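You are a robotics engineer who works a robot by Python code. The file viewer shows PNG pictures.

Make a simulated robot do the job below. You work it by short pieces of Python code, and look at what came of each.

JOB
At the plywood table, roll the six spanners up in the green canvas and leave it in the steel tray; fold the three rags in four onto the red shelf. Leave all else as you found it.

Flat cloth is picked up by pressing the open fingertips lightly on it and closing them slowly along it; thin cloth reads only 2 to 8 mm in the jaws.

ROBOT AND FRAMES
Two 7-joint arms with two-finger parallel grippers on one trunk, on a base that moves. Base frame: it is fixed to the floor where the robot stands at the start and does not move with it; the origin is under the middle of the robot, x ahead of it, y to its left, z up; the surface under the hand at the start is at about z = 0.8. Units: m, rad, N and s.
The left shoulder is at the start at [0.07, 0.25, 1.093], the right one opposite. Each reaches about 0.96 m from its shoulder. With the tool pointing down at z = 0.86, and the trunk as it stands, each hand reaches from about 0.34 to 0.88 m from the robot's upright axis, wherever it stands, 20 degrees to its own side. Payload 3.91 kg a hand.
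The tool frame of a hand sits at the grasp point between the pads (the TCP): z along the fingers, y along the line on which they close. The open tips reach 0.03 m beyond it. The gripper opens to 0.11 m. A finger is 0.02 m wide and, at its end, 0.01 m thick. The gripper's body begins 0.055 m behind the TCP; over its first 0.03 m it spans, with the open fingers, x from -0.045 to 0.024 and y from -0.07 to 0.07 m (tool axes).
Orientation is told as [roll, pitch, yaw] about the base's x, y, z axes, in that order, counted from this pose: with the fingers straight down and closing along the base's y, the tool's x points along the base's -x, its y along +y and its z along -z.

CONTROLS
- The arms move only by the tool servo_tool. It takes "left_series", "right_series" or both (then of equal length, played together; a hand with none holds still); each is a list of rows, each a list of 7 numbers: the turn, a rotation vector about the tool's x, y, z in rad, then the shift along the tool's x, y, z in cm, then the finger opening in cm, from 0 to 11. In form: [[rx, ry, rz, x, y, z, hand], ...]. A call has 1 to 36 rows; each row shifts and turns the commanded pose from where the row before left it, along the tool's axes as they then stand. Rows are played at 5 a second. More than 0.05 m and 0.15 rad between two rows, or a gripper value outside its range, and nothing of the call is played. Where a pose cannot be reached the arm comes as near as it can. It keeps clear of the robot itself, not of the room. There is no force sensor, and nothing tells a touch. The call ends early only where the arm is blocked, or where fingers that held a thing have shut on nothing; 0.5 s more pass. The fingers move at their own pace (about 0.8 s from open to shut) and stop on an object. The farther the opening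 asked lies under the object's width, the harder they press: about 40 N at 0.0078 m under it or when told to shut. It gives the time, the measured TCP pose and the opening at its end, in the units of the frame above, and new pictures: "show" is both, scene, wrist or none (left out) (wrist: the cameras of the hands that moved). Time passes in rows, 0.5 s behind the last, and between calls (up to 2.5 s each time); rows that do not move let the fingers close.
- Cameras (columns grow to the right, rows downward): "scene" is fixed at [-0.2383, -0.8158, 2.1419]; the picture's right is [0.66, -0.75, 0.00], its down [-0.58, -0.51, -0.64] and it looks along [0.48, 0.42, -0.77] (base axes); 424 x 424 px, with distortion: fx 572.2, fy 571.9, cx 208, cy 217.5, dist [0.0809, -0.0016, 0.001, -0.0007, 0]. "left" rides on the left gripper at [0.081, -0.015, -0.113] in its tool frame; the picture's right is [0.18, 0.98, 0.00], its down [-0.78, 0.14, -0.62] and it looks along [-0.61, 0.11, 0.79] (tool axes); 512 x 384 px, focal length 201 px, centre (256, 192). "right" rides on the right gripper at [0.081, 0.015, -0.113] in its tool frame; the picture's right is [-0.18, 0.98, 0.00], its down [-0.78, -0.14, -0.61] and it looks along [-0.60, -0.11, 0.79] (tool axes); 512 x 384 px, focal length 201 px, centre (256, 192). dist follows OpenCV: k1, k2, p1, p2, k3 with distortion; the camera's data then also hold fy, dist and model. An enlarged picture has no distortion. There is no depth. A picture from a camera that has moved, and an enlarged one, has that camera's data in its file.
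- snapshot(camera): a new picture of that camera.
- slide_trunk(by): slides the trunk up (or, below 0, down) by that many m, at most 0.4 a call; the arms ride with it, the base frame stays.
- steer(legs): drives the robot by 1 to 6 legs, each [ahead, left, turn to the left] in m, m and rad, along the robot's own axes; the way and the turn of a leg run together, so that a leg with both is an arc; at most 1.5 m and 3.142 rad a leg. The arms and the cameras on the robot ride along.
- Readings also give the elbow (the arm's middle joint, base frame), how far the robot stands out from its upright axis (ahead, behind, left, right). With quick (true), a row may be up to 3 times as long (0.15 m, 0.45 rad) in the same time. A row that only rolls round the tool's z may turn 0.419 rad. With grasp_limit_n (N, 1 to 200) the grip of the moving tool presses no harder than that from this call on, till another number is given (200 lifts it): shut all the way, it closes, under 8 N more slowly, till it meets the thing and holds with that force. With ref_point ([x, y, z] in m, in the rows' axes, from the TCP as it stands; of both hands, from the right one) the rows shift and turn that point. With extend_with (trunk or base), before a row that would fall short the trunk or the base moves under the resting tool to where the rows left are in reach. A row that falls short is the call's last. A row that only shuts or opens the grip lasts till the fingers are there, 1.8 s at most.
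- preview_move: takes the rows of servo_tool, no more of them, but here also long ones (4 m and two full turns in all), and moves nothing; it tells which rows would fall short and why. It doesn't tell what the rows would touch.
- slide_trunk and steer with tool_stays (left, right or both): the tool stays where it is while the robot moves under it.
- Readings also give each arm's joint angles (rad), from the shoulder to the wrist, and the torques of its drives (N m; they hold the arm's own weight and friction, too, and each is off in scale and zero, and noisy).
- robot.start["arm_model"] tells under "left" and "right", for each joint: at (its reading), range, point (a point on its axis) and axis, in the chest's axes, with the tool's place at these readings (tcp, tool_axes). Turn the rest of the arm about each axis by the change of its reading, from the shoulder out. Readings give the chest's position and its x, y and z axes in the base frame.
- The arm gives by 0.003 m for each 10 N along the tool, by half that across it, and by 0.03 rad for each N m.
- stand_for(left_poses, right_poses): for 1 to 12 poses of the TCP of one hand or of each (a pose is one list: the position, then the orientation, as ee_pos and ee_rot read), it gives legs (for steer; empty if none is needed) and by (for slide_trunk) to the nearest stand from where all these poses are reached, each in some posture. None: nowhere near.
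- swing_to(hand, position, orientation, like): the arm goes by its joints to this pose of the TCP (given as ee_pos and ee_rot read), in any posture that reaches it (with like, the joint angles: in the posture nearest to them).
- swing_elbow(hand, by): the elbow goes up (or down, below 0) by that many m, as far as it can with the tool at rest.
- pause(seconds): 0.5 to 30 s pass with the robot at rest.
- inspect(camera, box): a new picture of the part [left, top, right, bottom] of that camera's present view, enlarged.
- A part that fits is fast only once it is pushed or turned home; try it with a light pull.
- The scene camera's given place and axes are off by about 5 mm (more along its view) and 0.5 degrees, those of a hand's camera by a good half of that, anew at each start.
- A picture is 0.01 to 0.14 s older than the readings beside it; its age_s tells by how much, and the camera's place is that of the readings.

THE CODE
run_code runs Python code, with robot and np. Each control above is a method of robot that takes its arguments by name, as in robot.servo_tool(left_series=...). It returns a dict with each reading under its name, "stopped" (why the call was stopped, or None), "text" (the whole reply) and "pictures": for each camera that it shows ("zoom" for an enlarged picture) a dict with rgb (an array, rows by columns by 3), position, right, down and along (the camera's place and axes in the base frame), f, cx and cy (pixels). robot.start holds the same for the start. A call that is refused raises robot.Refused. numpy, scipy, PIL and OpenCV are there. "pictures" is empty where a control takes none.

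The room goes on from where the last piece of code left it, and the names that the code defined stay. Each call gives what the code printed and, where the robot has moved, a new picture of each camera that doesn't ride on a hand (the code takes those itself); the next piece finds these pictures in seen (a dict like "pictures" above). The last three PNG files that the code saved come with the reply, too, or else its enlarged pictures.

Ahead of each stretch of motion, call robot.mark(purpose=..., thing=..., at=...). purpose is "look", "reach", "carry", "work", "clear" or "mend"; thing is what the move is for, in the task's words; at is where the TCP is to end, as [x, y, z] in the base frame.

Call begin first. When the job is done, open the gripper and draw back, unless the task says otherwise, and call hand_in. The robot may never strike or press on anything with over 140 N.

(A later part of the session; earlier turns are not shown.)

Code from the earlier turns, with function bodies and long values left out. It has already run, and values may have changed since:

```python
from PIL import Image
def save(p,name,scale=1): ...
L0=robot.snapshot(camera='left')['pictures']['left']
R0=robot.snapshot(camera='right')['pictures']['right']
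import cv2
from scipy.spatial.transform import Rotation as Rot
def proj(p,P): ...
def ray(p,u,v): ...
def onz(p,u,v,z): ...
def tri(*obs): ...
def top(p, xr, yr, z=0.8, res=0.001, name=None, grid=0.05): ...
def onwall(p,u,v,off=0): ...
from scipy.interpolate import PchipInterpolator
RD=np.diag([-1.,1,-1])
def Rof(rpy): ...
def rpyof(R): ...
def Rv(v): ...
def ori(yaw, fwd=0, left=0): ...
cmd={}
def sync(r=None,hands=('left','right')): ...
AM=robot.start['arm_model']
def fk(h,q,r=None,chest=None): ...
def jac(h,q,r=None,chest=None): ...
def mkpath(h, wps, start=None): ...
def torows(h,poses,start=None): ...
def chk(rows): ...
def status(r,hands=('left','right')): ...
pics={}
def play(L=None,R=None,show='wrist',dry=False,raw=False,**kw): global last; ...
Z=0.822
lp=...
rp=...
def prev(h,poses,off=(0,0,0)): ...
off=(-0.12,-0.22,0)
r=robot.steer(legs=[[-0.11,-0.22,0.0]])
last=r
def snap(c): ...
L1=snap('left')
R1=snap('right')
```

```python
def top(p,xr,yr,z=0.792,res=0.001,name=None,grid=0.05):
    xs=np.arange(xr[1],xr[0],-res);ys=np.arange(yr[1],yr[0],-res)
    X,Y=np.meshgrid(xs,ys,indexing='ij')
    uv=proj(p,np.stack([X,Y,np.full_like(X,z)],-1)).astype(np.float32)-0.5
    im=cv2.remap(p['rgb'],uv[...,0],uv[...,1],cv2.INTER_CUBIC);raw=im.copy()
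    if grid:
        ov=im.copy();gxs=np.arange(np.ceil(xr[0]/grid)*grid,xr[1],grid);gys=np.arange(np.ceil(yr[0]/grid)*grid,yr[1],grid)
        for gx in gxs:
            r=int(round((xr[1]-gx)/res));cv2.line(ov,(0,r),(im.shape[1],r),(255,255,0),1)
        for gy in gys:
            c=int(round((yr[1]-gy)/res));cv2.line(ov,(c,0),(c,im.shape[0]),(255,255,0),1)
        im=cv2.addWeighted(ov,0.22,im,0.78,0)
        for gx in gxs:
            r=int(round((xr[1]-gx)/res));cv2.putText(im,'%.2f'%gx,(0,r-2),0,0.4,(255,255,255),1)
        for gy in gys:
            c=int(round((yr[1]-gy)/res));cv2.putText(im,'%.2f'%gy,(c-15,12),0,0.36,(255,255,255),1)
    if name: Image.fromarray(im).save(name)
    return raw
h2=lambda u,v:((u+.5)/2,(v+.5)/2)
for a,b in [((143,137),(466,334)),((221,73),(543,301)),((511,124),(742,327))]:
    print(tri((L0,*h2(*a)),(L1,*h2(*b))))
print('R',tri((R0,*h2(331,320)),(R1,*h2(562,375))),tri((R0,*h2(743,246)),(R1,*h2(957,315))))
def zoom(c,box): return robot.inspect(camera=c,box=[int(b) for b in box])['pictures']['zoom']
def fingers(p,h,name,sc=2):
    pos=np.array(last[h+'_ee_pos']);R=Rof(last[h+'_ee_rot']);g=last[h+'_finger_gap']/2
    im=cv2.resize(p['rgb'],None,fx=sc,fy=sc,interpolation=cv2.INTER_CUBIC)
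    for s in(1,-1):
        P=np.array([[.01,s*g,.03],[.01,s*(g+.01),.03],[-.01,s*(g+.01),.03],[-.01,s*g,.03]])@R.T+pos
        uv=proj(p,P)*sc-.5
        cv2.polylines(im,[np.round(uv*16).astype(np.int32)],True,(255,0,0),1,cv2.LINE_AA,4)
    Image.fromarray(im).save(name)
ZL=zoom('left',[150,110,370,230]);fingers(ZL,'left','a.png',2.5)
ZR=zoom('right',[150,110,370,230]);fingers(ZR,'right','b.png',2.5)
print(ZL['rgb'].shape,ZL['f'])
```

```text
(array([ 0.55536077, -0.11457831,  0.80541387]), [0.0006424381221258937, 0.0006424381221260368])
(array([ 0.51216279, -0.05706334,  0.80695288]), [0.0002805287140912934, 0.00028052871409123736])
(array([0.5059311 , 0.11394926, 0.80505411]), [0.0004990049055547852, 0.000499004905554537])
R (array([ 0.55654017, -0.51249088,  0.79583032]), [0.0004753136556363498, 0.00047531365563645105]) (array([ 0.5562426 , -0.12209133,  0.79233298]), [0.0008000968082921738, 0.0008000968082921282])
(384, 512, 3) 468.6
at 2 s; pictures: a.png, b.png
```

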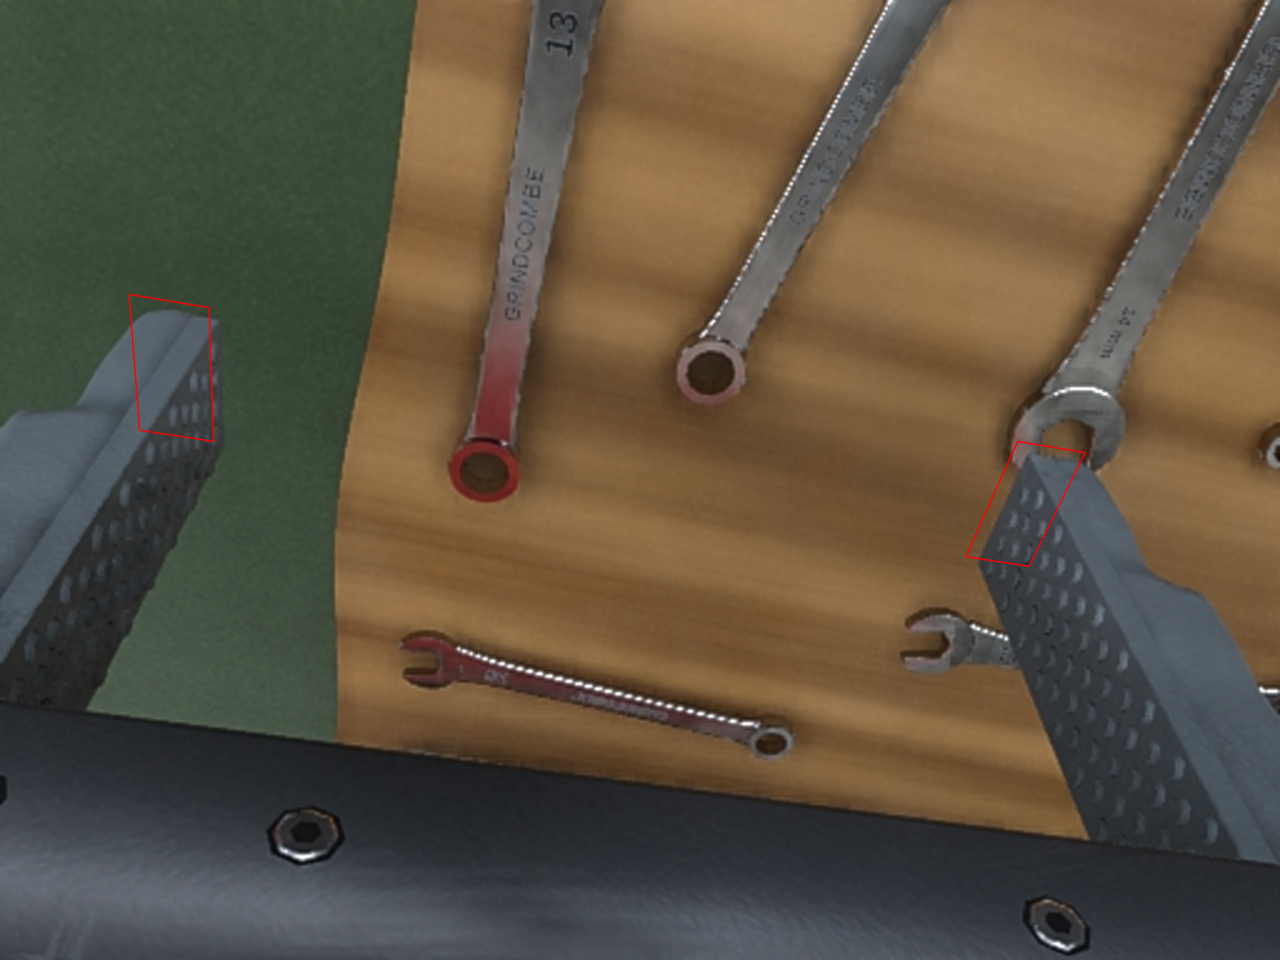

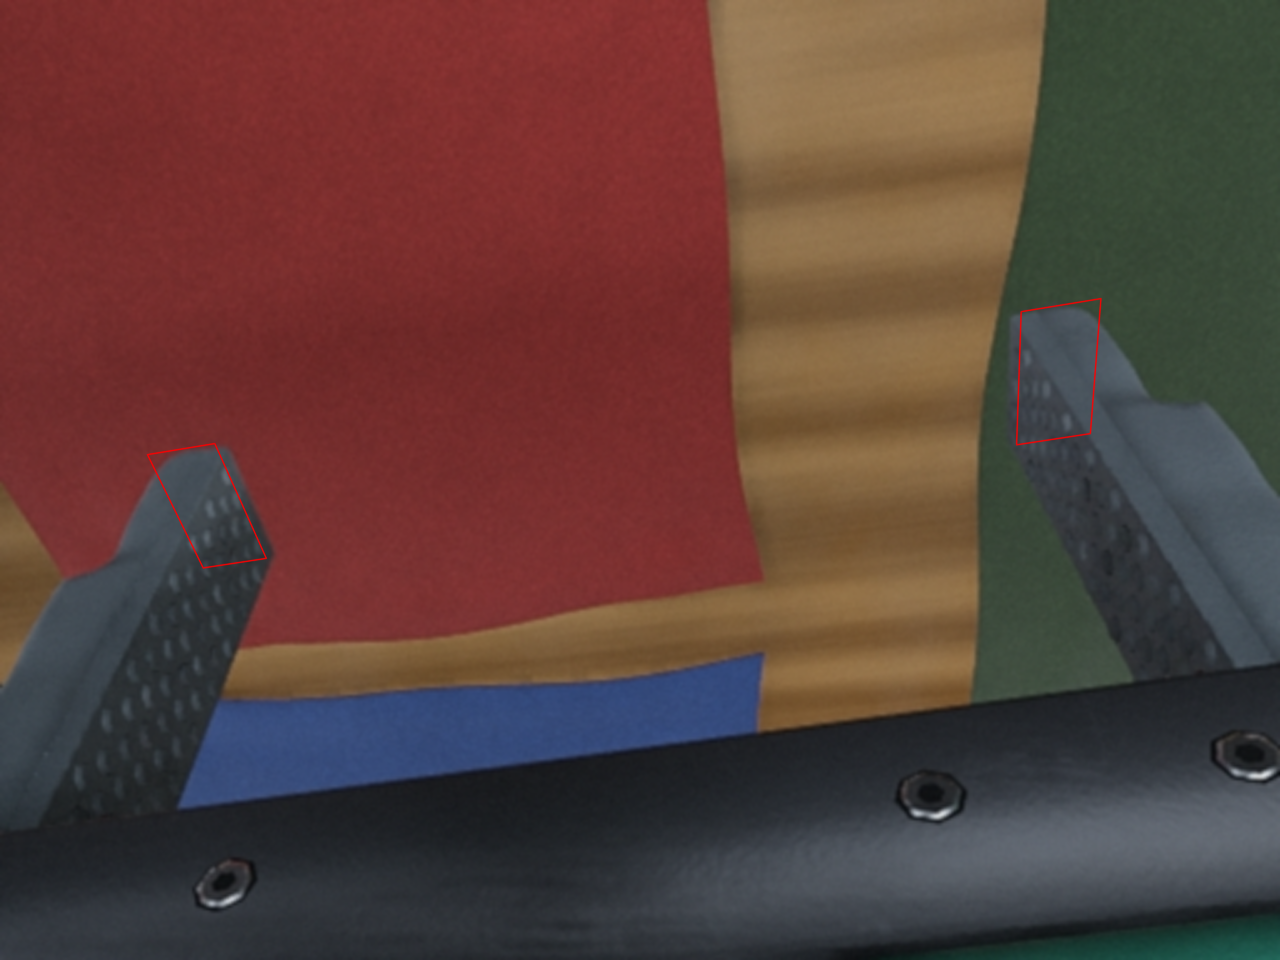

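```python
ZT=0.797
Za=zoom('left',[215,20,465,230])
top(Za,(0.30,0.70),(-0.18,0.22),z=0.804,res=0.0004,name='a.png')
top(R1,(0.22,0.75),(-0.85,-0.08),z=ZT,res=0.0007,name='b.png')
Zs=zoom('scene',[150,130,360,360])
top(Zs,(0.22,0.95),(-0.6,0.25),z=ZT,res=0.0008,name='c.png');
```

```text
at 2 s; pictures: a.png, b.png, c.png
```

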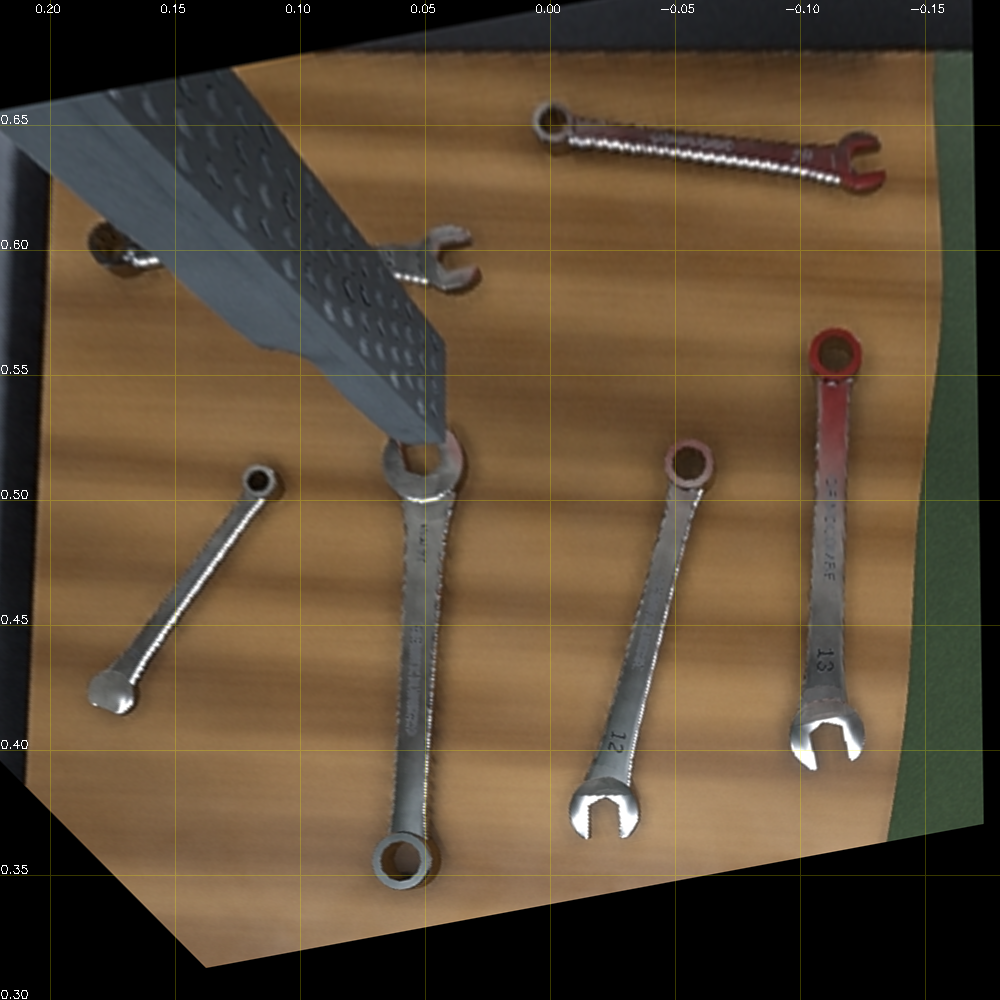

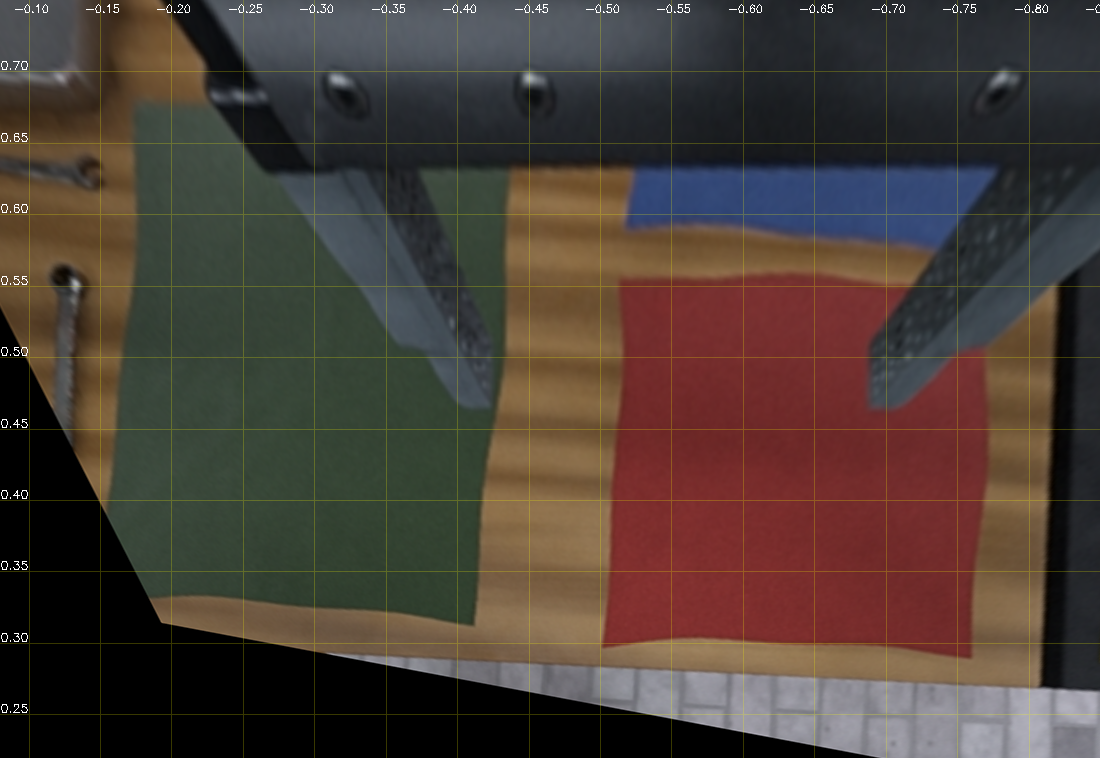

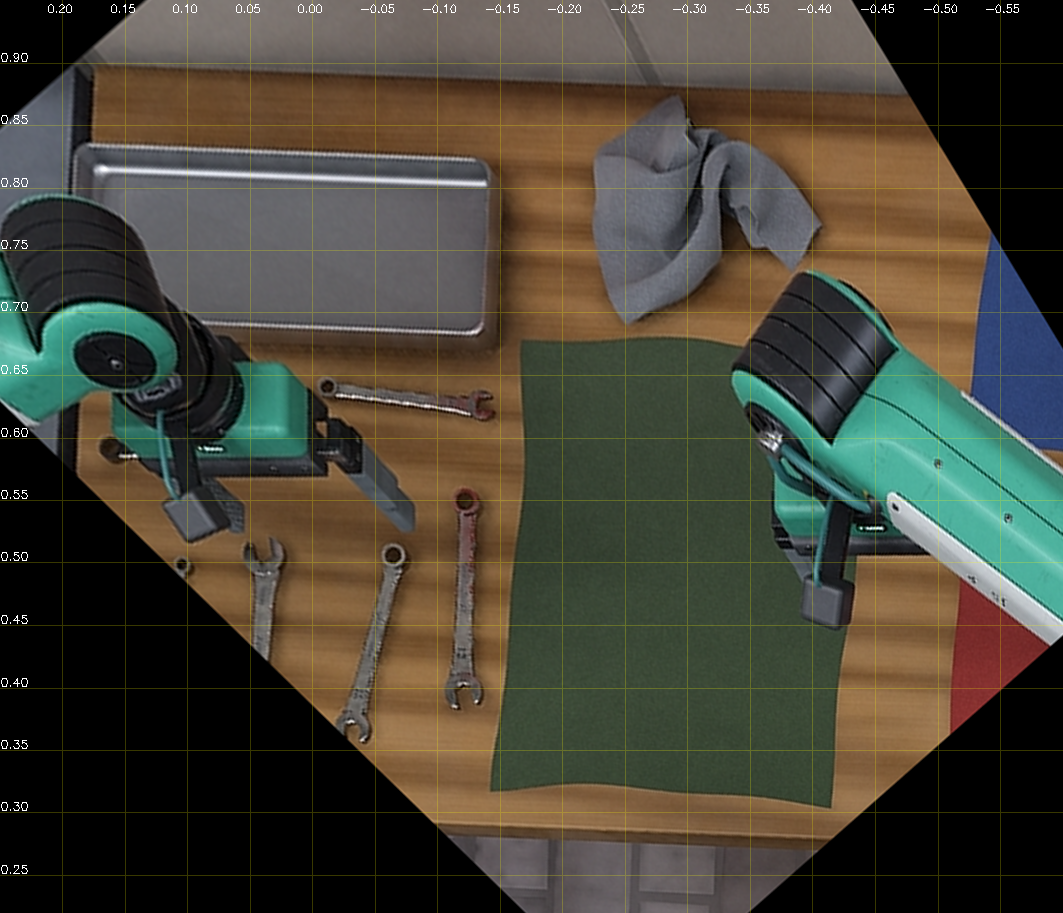

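```python
def px(u,v,x1=0.70,y1=0.22,res=0.0004): return np.array([x1-v*res,y1-u*res])
ends={'14':(px(402,889),px(424,424)),'13':(px(828,768),px(836,328)),'12':(px(603,838),px(692,439)),'10':(px(533,120),px(886,163)),'11':(px(89,243),px(478,259)),'8':(px(98,712),px(270,466))}
SP={}
for k,(a,b) in ends.items():
    d=b-a;SP[k]=((a+b)/2,np.degrees(np.arctan2(d[1],d[0])),np.linalg.norm(d));print(k,SP[k])
c,yaw,_=SP['14']
robot.mark(purpose='reach',thing='14 mm spanner',at=[*c,0.827])
r=play(L=[(5,[c[0],c[1]-0.012,0.90],ori(yaw),0.045),(3,[*c,0.842],None,None)])
print(r['left_joint torques'])
save(pics['left'],'a.png',2)
top(pics['left'],(0.33,0.60),(-0.1,0.2),z=0.804,res=0.0004,name='b.png');
```

```text
14 (array([0.4374, 0.0548]), np.float64(-2.7087481724946247), np.float64(0.18620805567966178))
13 (array([ 0.4808, -0.1128]), np.float64(-1.0416266760099857), np.float64(0.1760290885052809))
12 (array([ 0.4446, -0.039 ]), np.float64(-12.574413254982957), np.float64(0.16352223090454707))
10 (array([ 0.6434, -0.0638]), np.float64(-96.94515575532547), np.float64(0.14224373448415925))
11 (array([0.5996, 0.1066]), np.float64(-92.3553111315149), np.float64(0.15573156391688875))
8 (array([0.4644, 0.1464]), np.float64(-34.960745212847655), np.float64(0.12006664815842907))
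left pos [0.4359, 0.0536, 0.8437] err mm [-1.5 -1.2  1.7] rot err [ 0.003 -0.002  0.   ] gap 0.0449 elbow [0.206, 0.346, 1.0569] q [1.421, 0.958, -1.534, 1.922, 1.454, -1.518, 0.92]
[18.95, 0.83, 7.8, 0.45, 0.31, 0.39, 0.11]
at 5 s; pictures: scene, a.png, b.png
```

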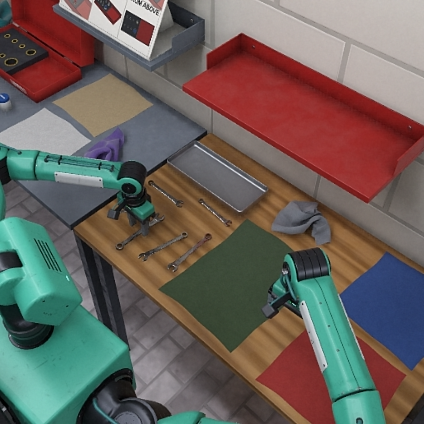

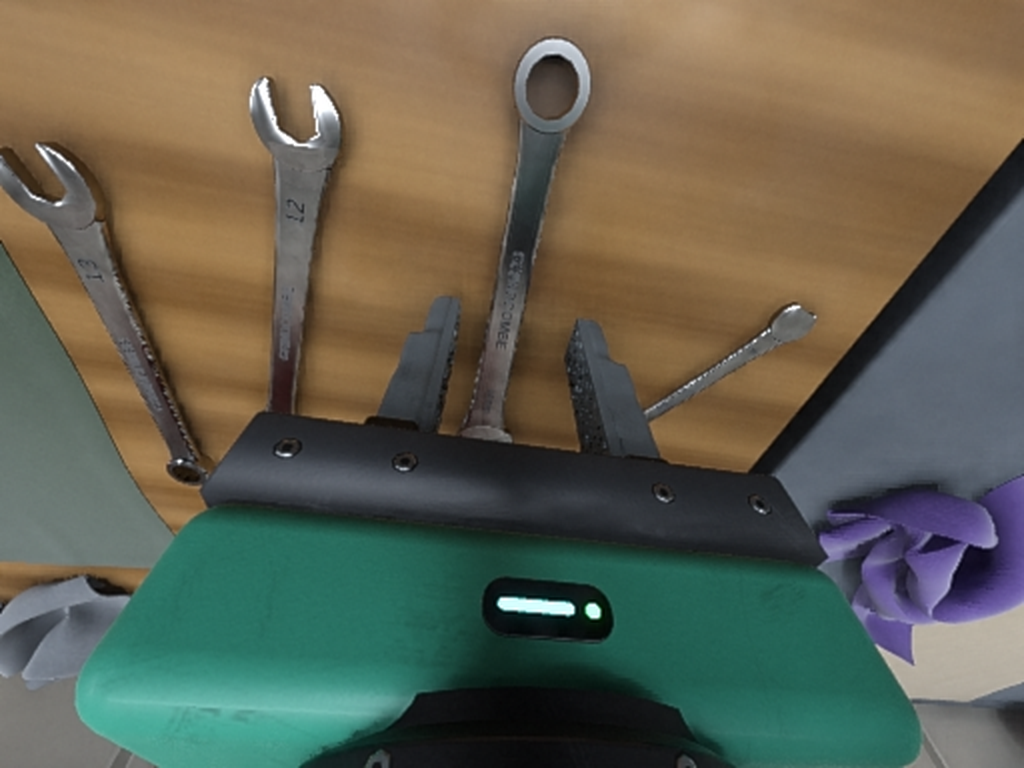

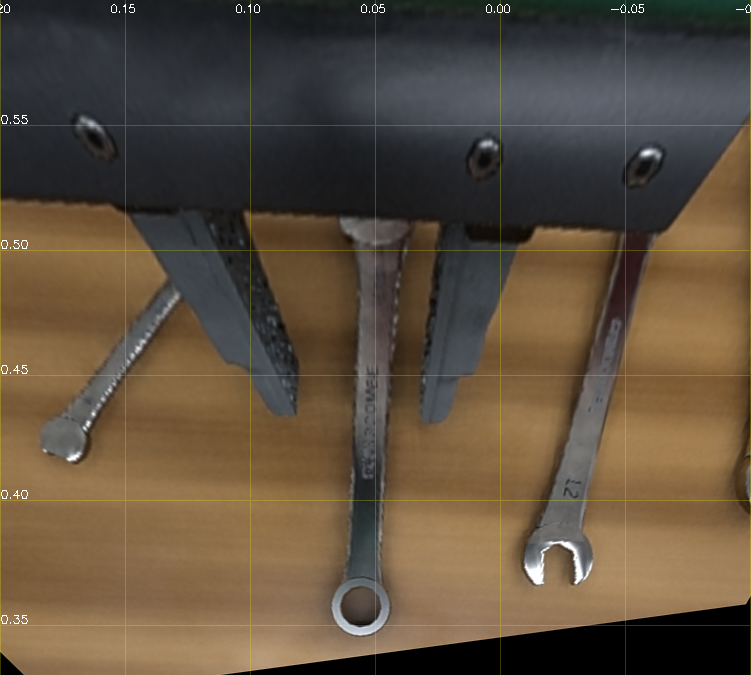

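```python
def force(h,r,r0):
    # change of tool force between two readings, from the joint torques (rough)
    J=jac(h,r[h+'_joint angles'],r);dt=np.array(r[h+'_joint torques'])-np.array(r0[h+'_joint torques'])
    return np.linalg.lstsq(J[:3].T,dt,rcond=None)[0].round(1)
r0=last
r=play(L=[(3,[c[0]+0.001,c[1],0.8235],None,0.035)])
print(r['left_joint torques'],force('left',r,r0))
```

```text
left pos [0.4361, 0.0545, 0.8328] err mm [-2.3 -0.3  9.3] rot err [-0.    -0.002  0.   ] gap 0.0344 elbow [0.2072, 0.3449, 1.056] q [1.433, 0.955, -1.574, 1.909, 1.454, -1.487, 0.913]
[11.83, -2.14, 2.64, -1.74, -0.17, 1.34, 0.01] [  8.   -4.7 -19.5]
at 6 s; pictures: scene
```

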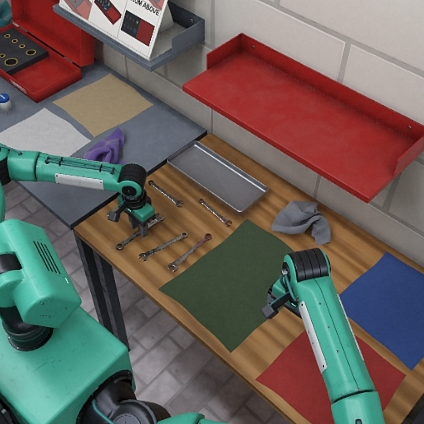

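```python
cmd['left'][0]=cmd['left'][0]+np.array([-0.0015,-0.0012,0.0017])
ZC=0.833
r=play(L=[(1,[c[0],c[1],ZC+0.0003],None,None),(1,None,None,0.0)],grasp_limit_n=30,show=None)
assert 0.006<r['left_finger_gap']<0.018
BY=-0.279;BX=0.432;CY=-93.5
robot.mark(purpose='carry',thing='14 mm spanner onto the green canvas',at=[BX+0.011,BY,ZC+0.004])
r=play(L=[(2,[c[0],c[1]-0.005,0.865],None,None),(5,[0.44,-0.11,0.89],ori(-45),None),(6,[BX+0.011,BY+0.004,0.865],ori(CY),None),(3,[BX+0.011,BY,ZC+0.004],None,None)])
save(pics['left'],'a.png',2)
top(pics['left'],(0.28,0.60),(-0.45,-0.1),z=0.803,res=0.0004,name='b.png');
```

```text
left pos [0.4368, 0.0553, 0.8329] err mm [-0.6  0.5 -0.4] rot err [ 0.007 -0.     0.   ] gap 0.0139 elbow [0.2061, 0.346, 1.0561] q [1.435, 0.958, -1.571, 1.916, 1.452, -1.494, 0.916]
left pos [0.4421, -0.2793, 0.836] err mm [-0.9 -0.3 -1. ] rot err [ 0.002 -0.002 -0.   ] gap 0.0139 elbow [0.356, 0.083, 1.05] q [1.461, 0.182, -1.604, 1.578, 1.456, -1.518, -0.23]
at 11 s; pictures: scene, a.png, b.png
```

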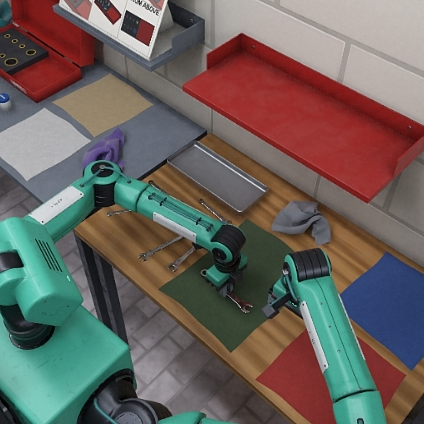

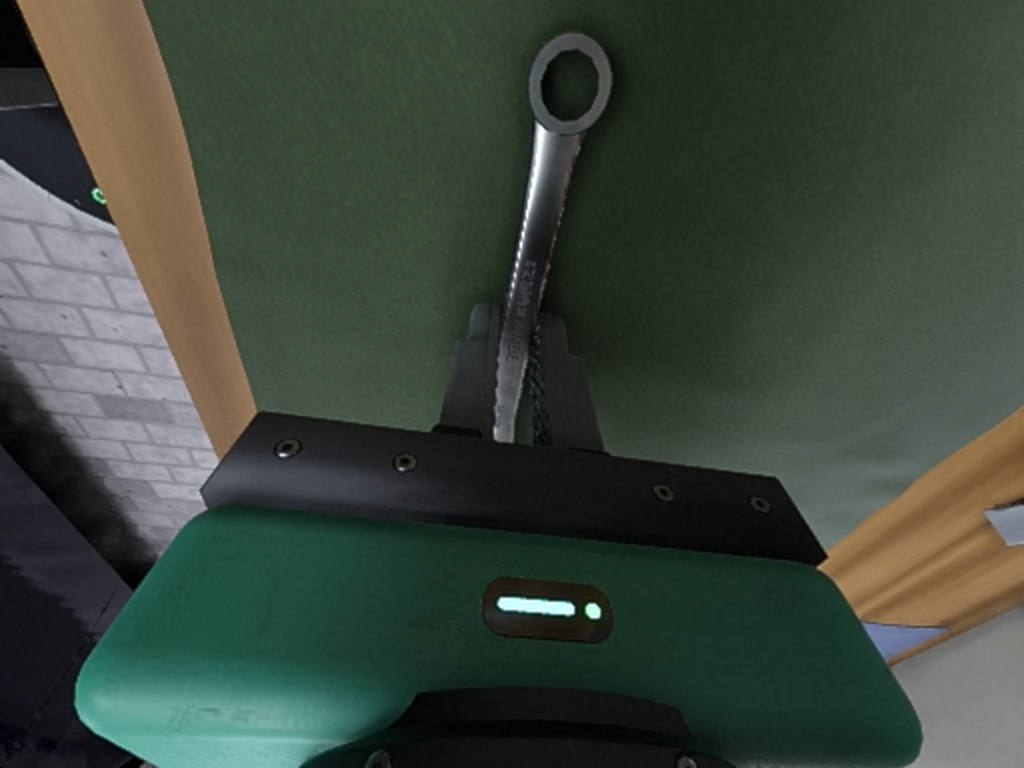

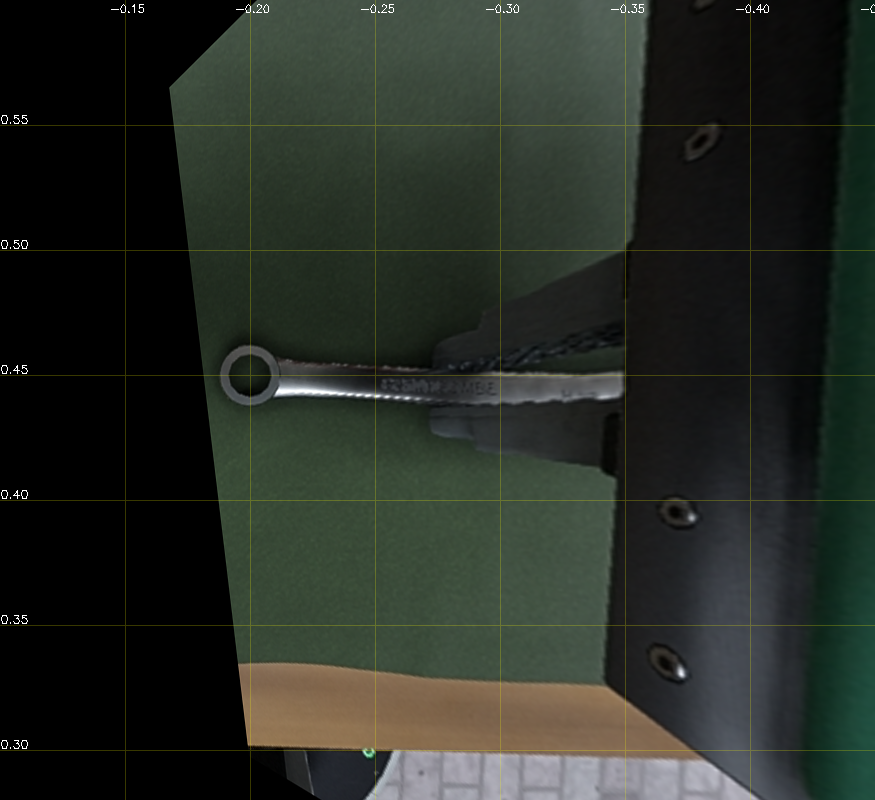

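```python
def fetch(k,yaw,zc=ZC):
    c=SP[k][0];cam=L1['position'][:2];c=cam+(c-cam)*0.99
    p=cmd['left'][0].copy();y0=np.degrees(rpyof(cmd['left'][1])[2])
    robot.mark(purpose='clear',thing='spanner on the canvas',at=[p[0],p[1],p[2]+0.03])
    play(L=[(1,None,None,0.028)],show=None)
    robot.mark(purpose='reach',thing=k+' mm spanner',at=[*c,zc])
    d=np.linalg.norm(c-p[:2]);n=int(max(np.ceil(d/0.033),np.ceil(abs(yaw-y0)/8.0)-1,4));n1=n//2
    m=(c+p[:2])/2
    r=play(L=[(2,[p[0],p[1]+0.004,p[2]+0.028],ori(y0+(yaw-y0)/(n+1)*0.5),0.035),(n1,[*m,0.895],ori(y0+(yaw-y0)*(n1+.5)/(n+1)),0.04),(n-n1,[*(c+(m-c)*0.06),0.868],ori(y0+(yaw-y0)*(n+.5)/(n+1)),None),(3,[*c,zc+0.0005],ori(yaw),None)])
    return r
def lay(k,x,dz,y=BY,yaw=CY):
    r=play(L=[(1,None,None,0.0)],show=None)
    assert 0.005<r['left_finger_gap']<0.018
    p=cmd['left'][0].copy();y0=np.degrees(rpyof(cmd['left'][1])[2]);c=np.array([x,y])
    robot.mark(purpose='carry',thing=k+' mm spanner onto the green canvas',at=[x,y,ZC+dz])
    d=np.linalg.norm(c-p[:2]);n=int(max(np.ceil(d/0.033),np.ceil(abs(yaw-y0)/8.0)-1,4));n1=n//2
    m=(c+p[:2])/2
    r=play(L=[(2,[*(p[:2]+(m-p[:2])*0.04),p[2]+0.03],ori(y0+(yaw-y0)/(n+1)*0.5),None),(n1,[*m,0.895],ori(y0+(yaw-y0)*(n1+.5)/(n+1)),None),(n-n1,[*(c+(m-c)*0.06),ZC+dz+0.028],ori(y0+(yaw-y0)*(n+.5)/(n+1)),None),(3,[x,y,ZC+dz],ori(yaw),None)])
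    return r
r=fetch('13',SP['13'][1])
save(pics['left'],'a.png',2)
save(zoom('scene',[150,230,270,350]),'b.png',2)
```

```text
left pos [0.443, -0.2787, 0.8362] err mm [ 0.   0.3 -0.8] rot err [ 0.002 -0.002 -0.   ] gap 0.0277 elbow [0.356, 0.083, 1.05] q [1.461, 0.183, -1.602, 1.576, 1.457, -1.518, -0.232]
left pos [0.4793, -0.1122, 0.8328] err mm [-0.4  0.6 -0.7] rot err [ 0.003 -0.    -0.001] gap 0.0407 elbow [0.3111, 0.22, 1.042] q [1.428, 0.543, -1.552, 1.705, 1.436, -1.534, 1.147]
at 15 s; pictures: scene, a.png, b.png
```

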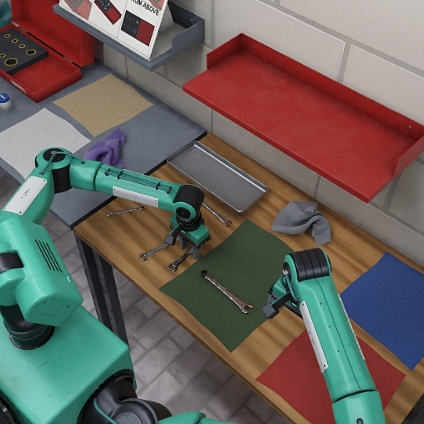

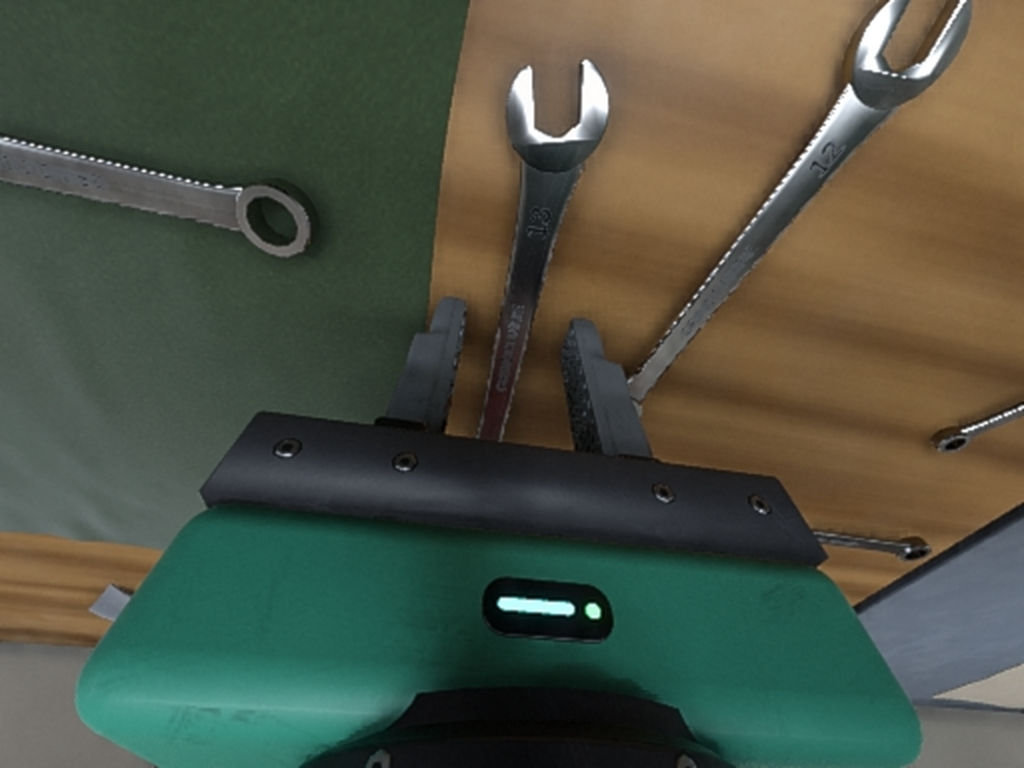

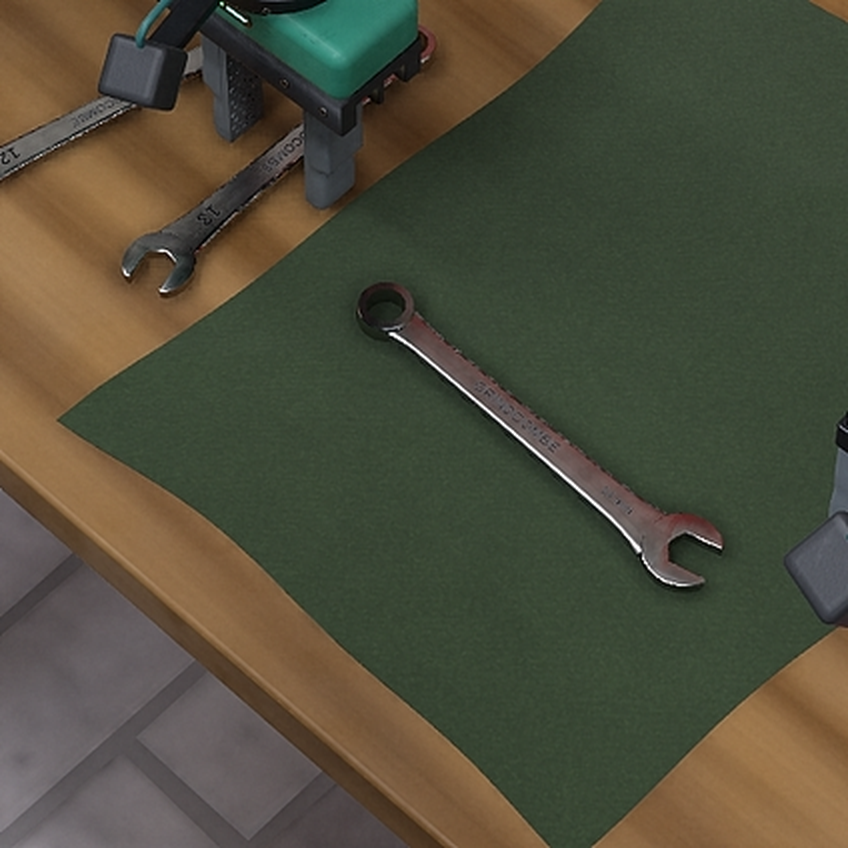

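```python
r=lay('13',0.4155,0.009)
save(pics['left'],'a.png',2)
r=fetch('12',SP['12'][1])
save(pics['left'],'b.png',2)
save(zoom('scene',[150,230,270,350]),'c.png',2)
```

```text
left pos [0.4794, -0.1117, 0.8332] err mm [-0.3  1.1 -0.3] rot err [ 0.001 -0.002 -0.001] gap 0.0126 elbow [0.3111, 0.2201, 1.0451] q [1.435, 0.545, -1.564, 1.705, 1.442, -1.524, 1.147]
left pos [0.4143, -0.279, 0.8407] err mm [-1.2  0.  -1.3] rot err [0.003 0.002 0.004] gap 0.0126 elbow [0.356, 0.088, 1.0521] q [1.466, 0.194, -1.606, 1.665, 1.461, -1.527, -0.152]
left pos [0.4146, -0.2794, 0.8416] err mm [-0.9 -0.4 -0.4] rot err [0.003 0.002 0.004] gap 0.0275 elbow [0.356, 0.088, 1.0521] q [1.468, 0.194, -1.606, 1.663, 1.463, -1.529, -0.154]
left pos [0.4429, -0.039, 0.8335] err mm [-1.   0.7  0. ] rot err [ 0.003  0.001 -0.003] gap 0.0405 elbow [0.2662, 0.2871, 1.0501] q [1.436, 0.747, -1.574, 1.88, 1.443, -1.513, 0.915]
at 24 s; pictures: scene, a.png, b.png, c.png
```

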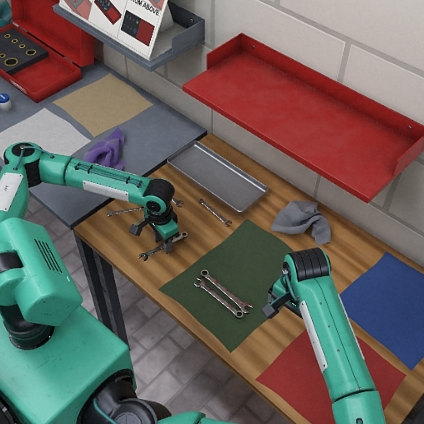

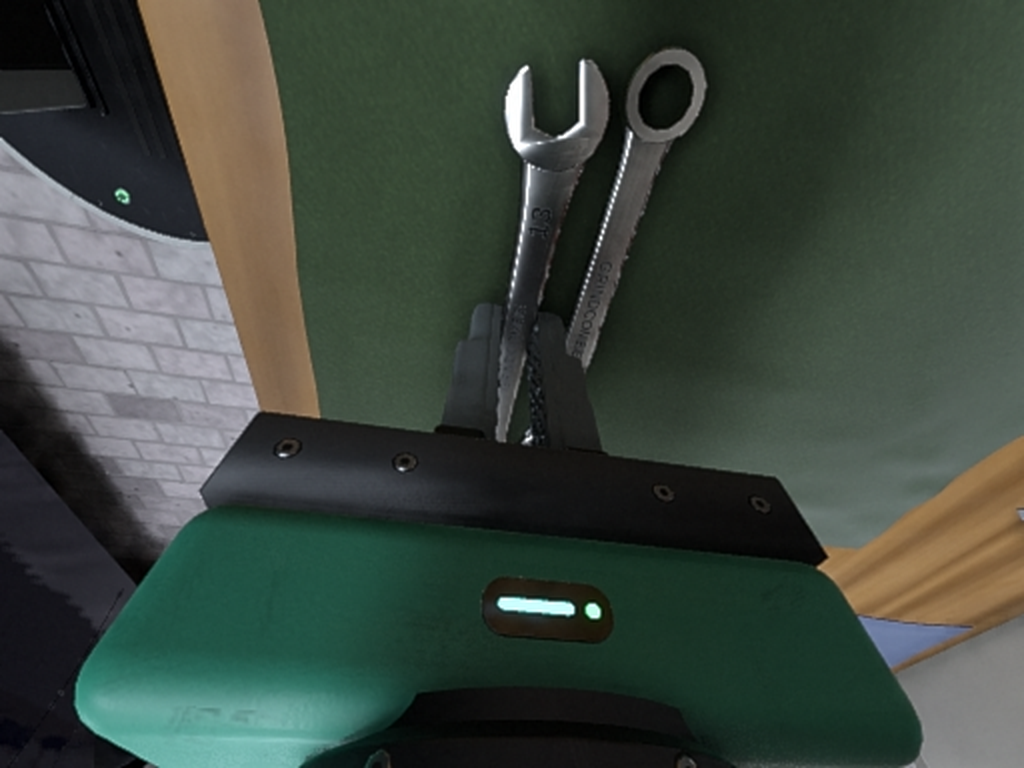

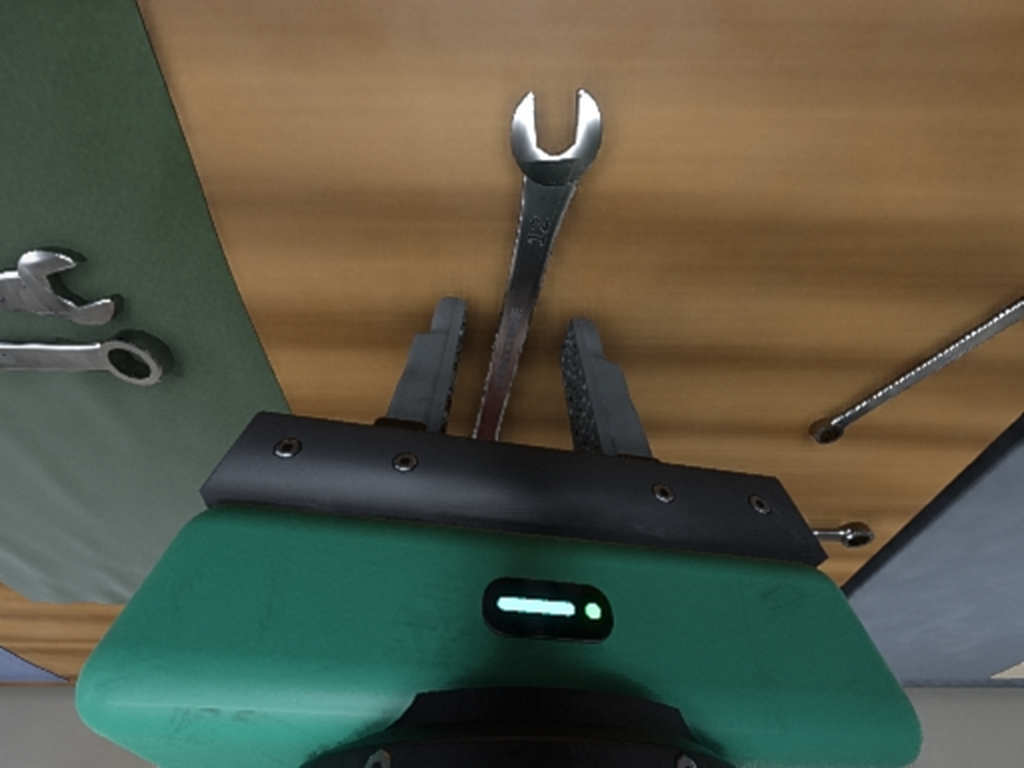

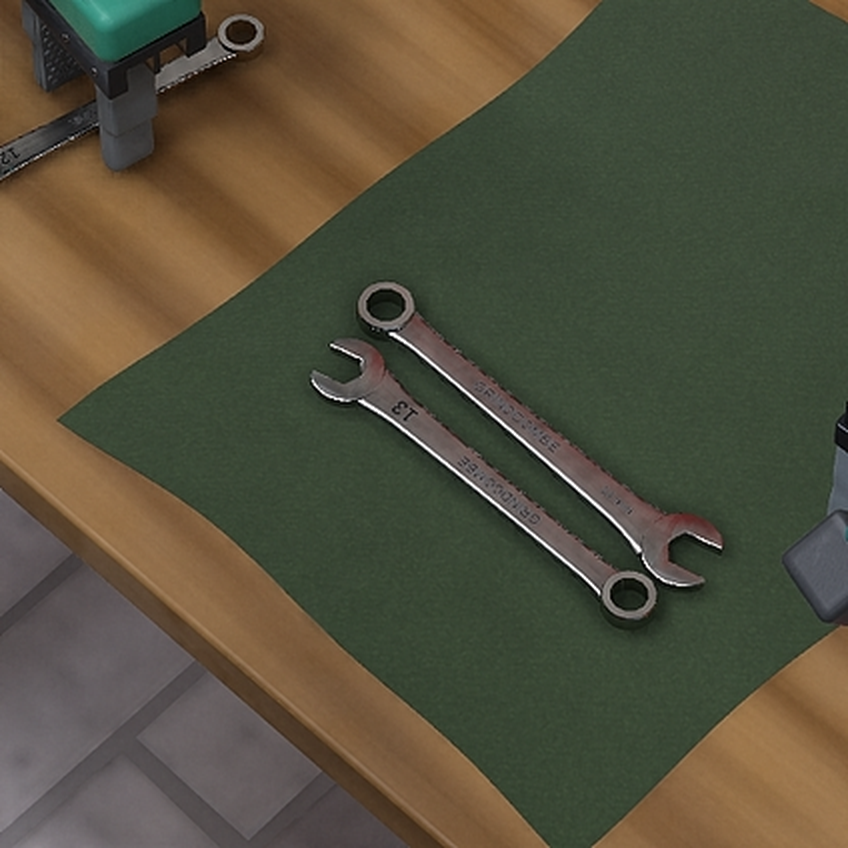

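```python
r=lay('12',0.4415,0.0135)
save(pics['left'],'a.png',2)
r=fetch('11',SP['11'][1])
save(pics['left'],'b.png',2)
save(zoom('scene',[150,230,270,350]),'c.png',2)
```

```text
left pos [0.4433, -0.039, 0.8334] err mm [-0.6  0.7 -0.1] rot err [ 0.     0.    -0.003] gap 0.0118 elbow [0.2659, 0.2878, 1.05] q [1.435, 0.749, -1.571, 1.878, 1.443, -1.511, 0.913]
left pos [0.4408, -0.2786, 0.8455] err mm [-0.7  0.4 -1. ] rot err [-0.001  0.     0.004] gap 0.0118 elbow [0.356, 0.0851, 1.0529] q [1.471, 0.187, -1.588, 1.59, 1.468, -1.532, -0.222]
left pos [0.441, -0.2786, 0.8456] err mm [-0.5  0.4 -0.9] rot err [-0.     0.    -0.005] gap 0.0277 elbow [0.3571, 0.0839, 1.0532] q [1.471, 0.185, -1.588, 1.587, 1.47, -1.534, -0.232]
left pos [0.5968, 0.1045, 0.8336] err mm [-0.5  0.   0.1] rot err [ 0.    -0.     0.001] gap 0.0407 elbow [0.2699, 0.2841, 1.0588] q [1.461, 0.735, -1.562, 1.293, 1.508, -1.484, -1.051]
at 34 s; pictures: scene, a.png, b.png, c.png
```

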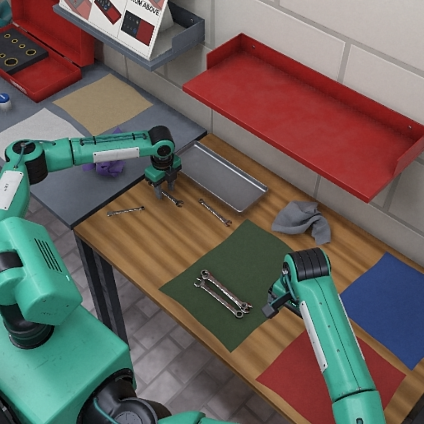

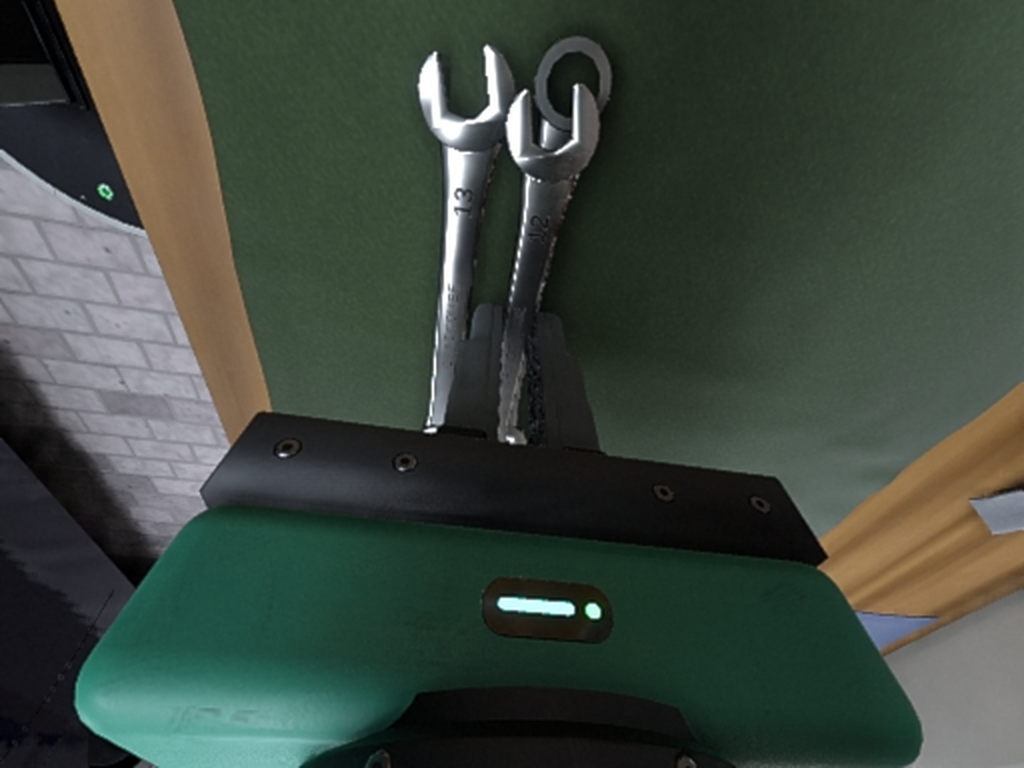

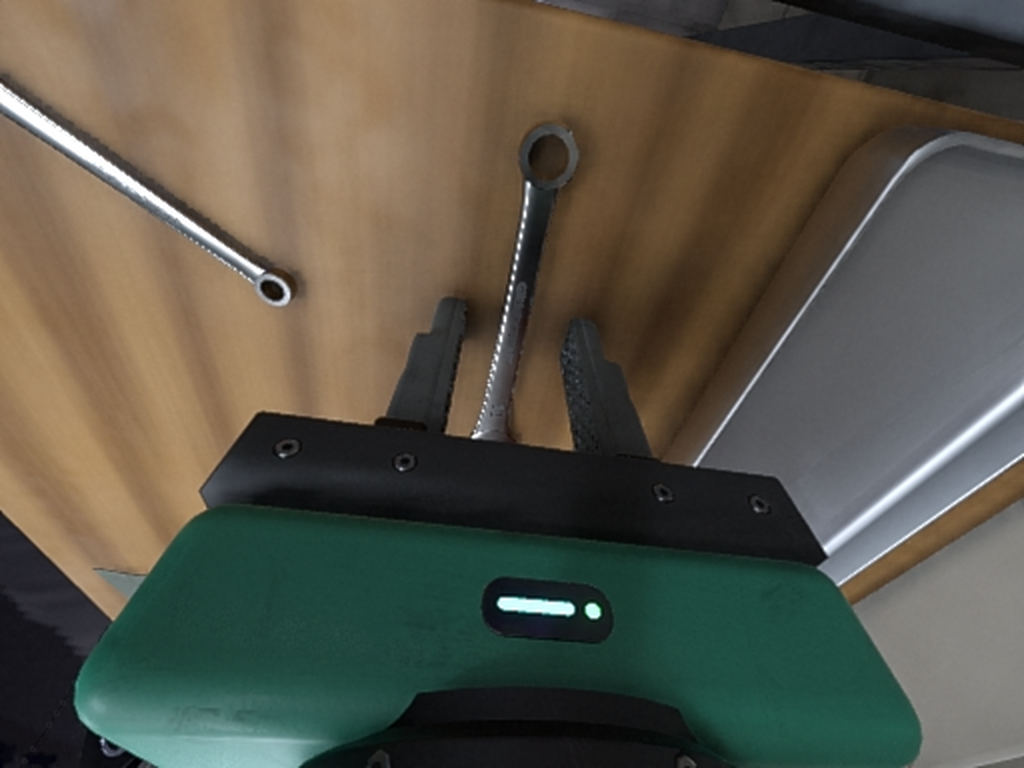

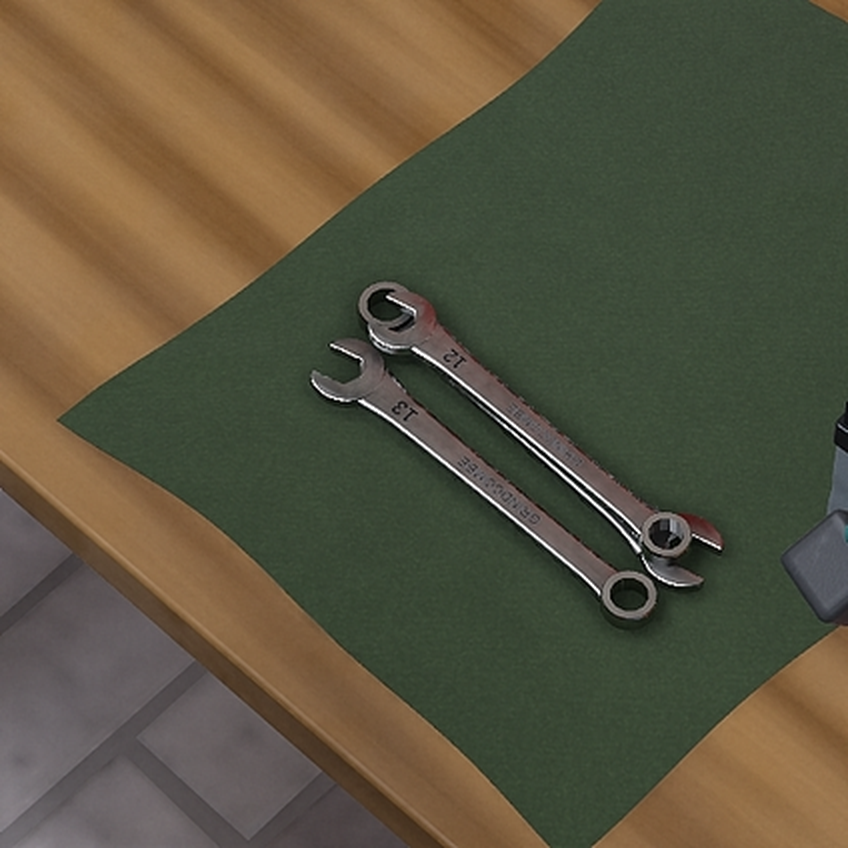

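```python
r=lay('11',0.416,0.018)
save(pics['left'],'a.png',2)
r=fetch('10',SP['10'][1])
save(pics['left'],'b.png',2)
save(zoom('scene',[150,230,270,350]),'c.png',2)
```

```text
left pos [0.5967, 0.1037, 0.8339] err mm [-0.6 -0.8  0.4] rot err [0.003 0.002 0.001] gap 0.0109 elbow [0.271, 0.2831, 1.059] q [1.461, 0.733, -1.562, 1.293, 1.504, -1.487, -1.047]
left pos [0.4152, -0.2791, 0.8501] err mm [-0.8 -0.1 -0.9] rot err [ 0.002 -0.     0.003] gap 0.0109 elbow [0.3561, 0.0881, 1.055] q [1.477, 0.195, -1.59, 1.667, 1.47, -1.541, -0.152]
left pos [0.4156, -0.2792, 0.8503] err mm [-0.4 -0.2 -0.7] rot err [ 0.002 -0.     0.003] gap 0.0279 elbow [0.3561, 0.0881, 1.055] q [1.477, 0.194, -1.59, 1.665, 1.471, -1.543, -0.154]
left pos [0.6402, -0.0641, 0.8339] err mm [-0.5  0.1  0.4] rot err [0.002 0.003 0.003] gap 0.0391 elbow [0.3401, 0.1559, 1.053] q [1.464, 0.37, -1.552, 1.059, 1.491, -1.506, -0.998]
at 44 s; pictures: scene, a.png, b.png, c.png
```

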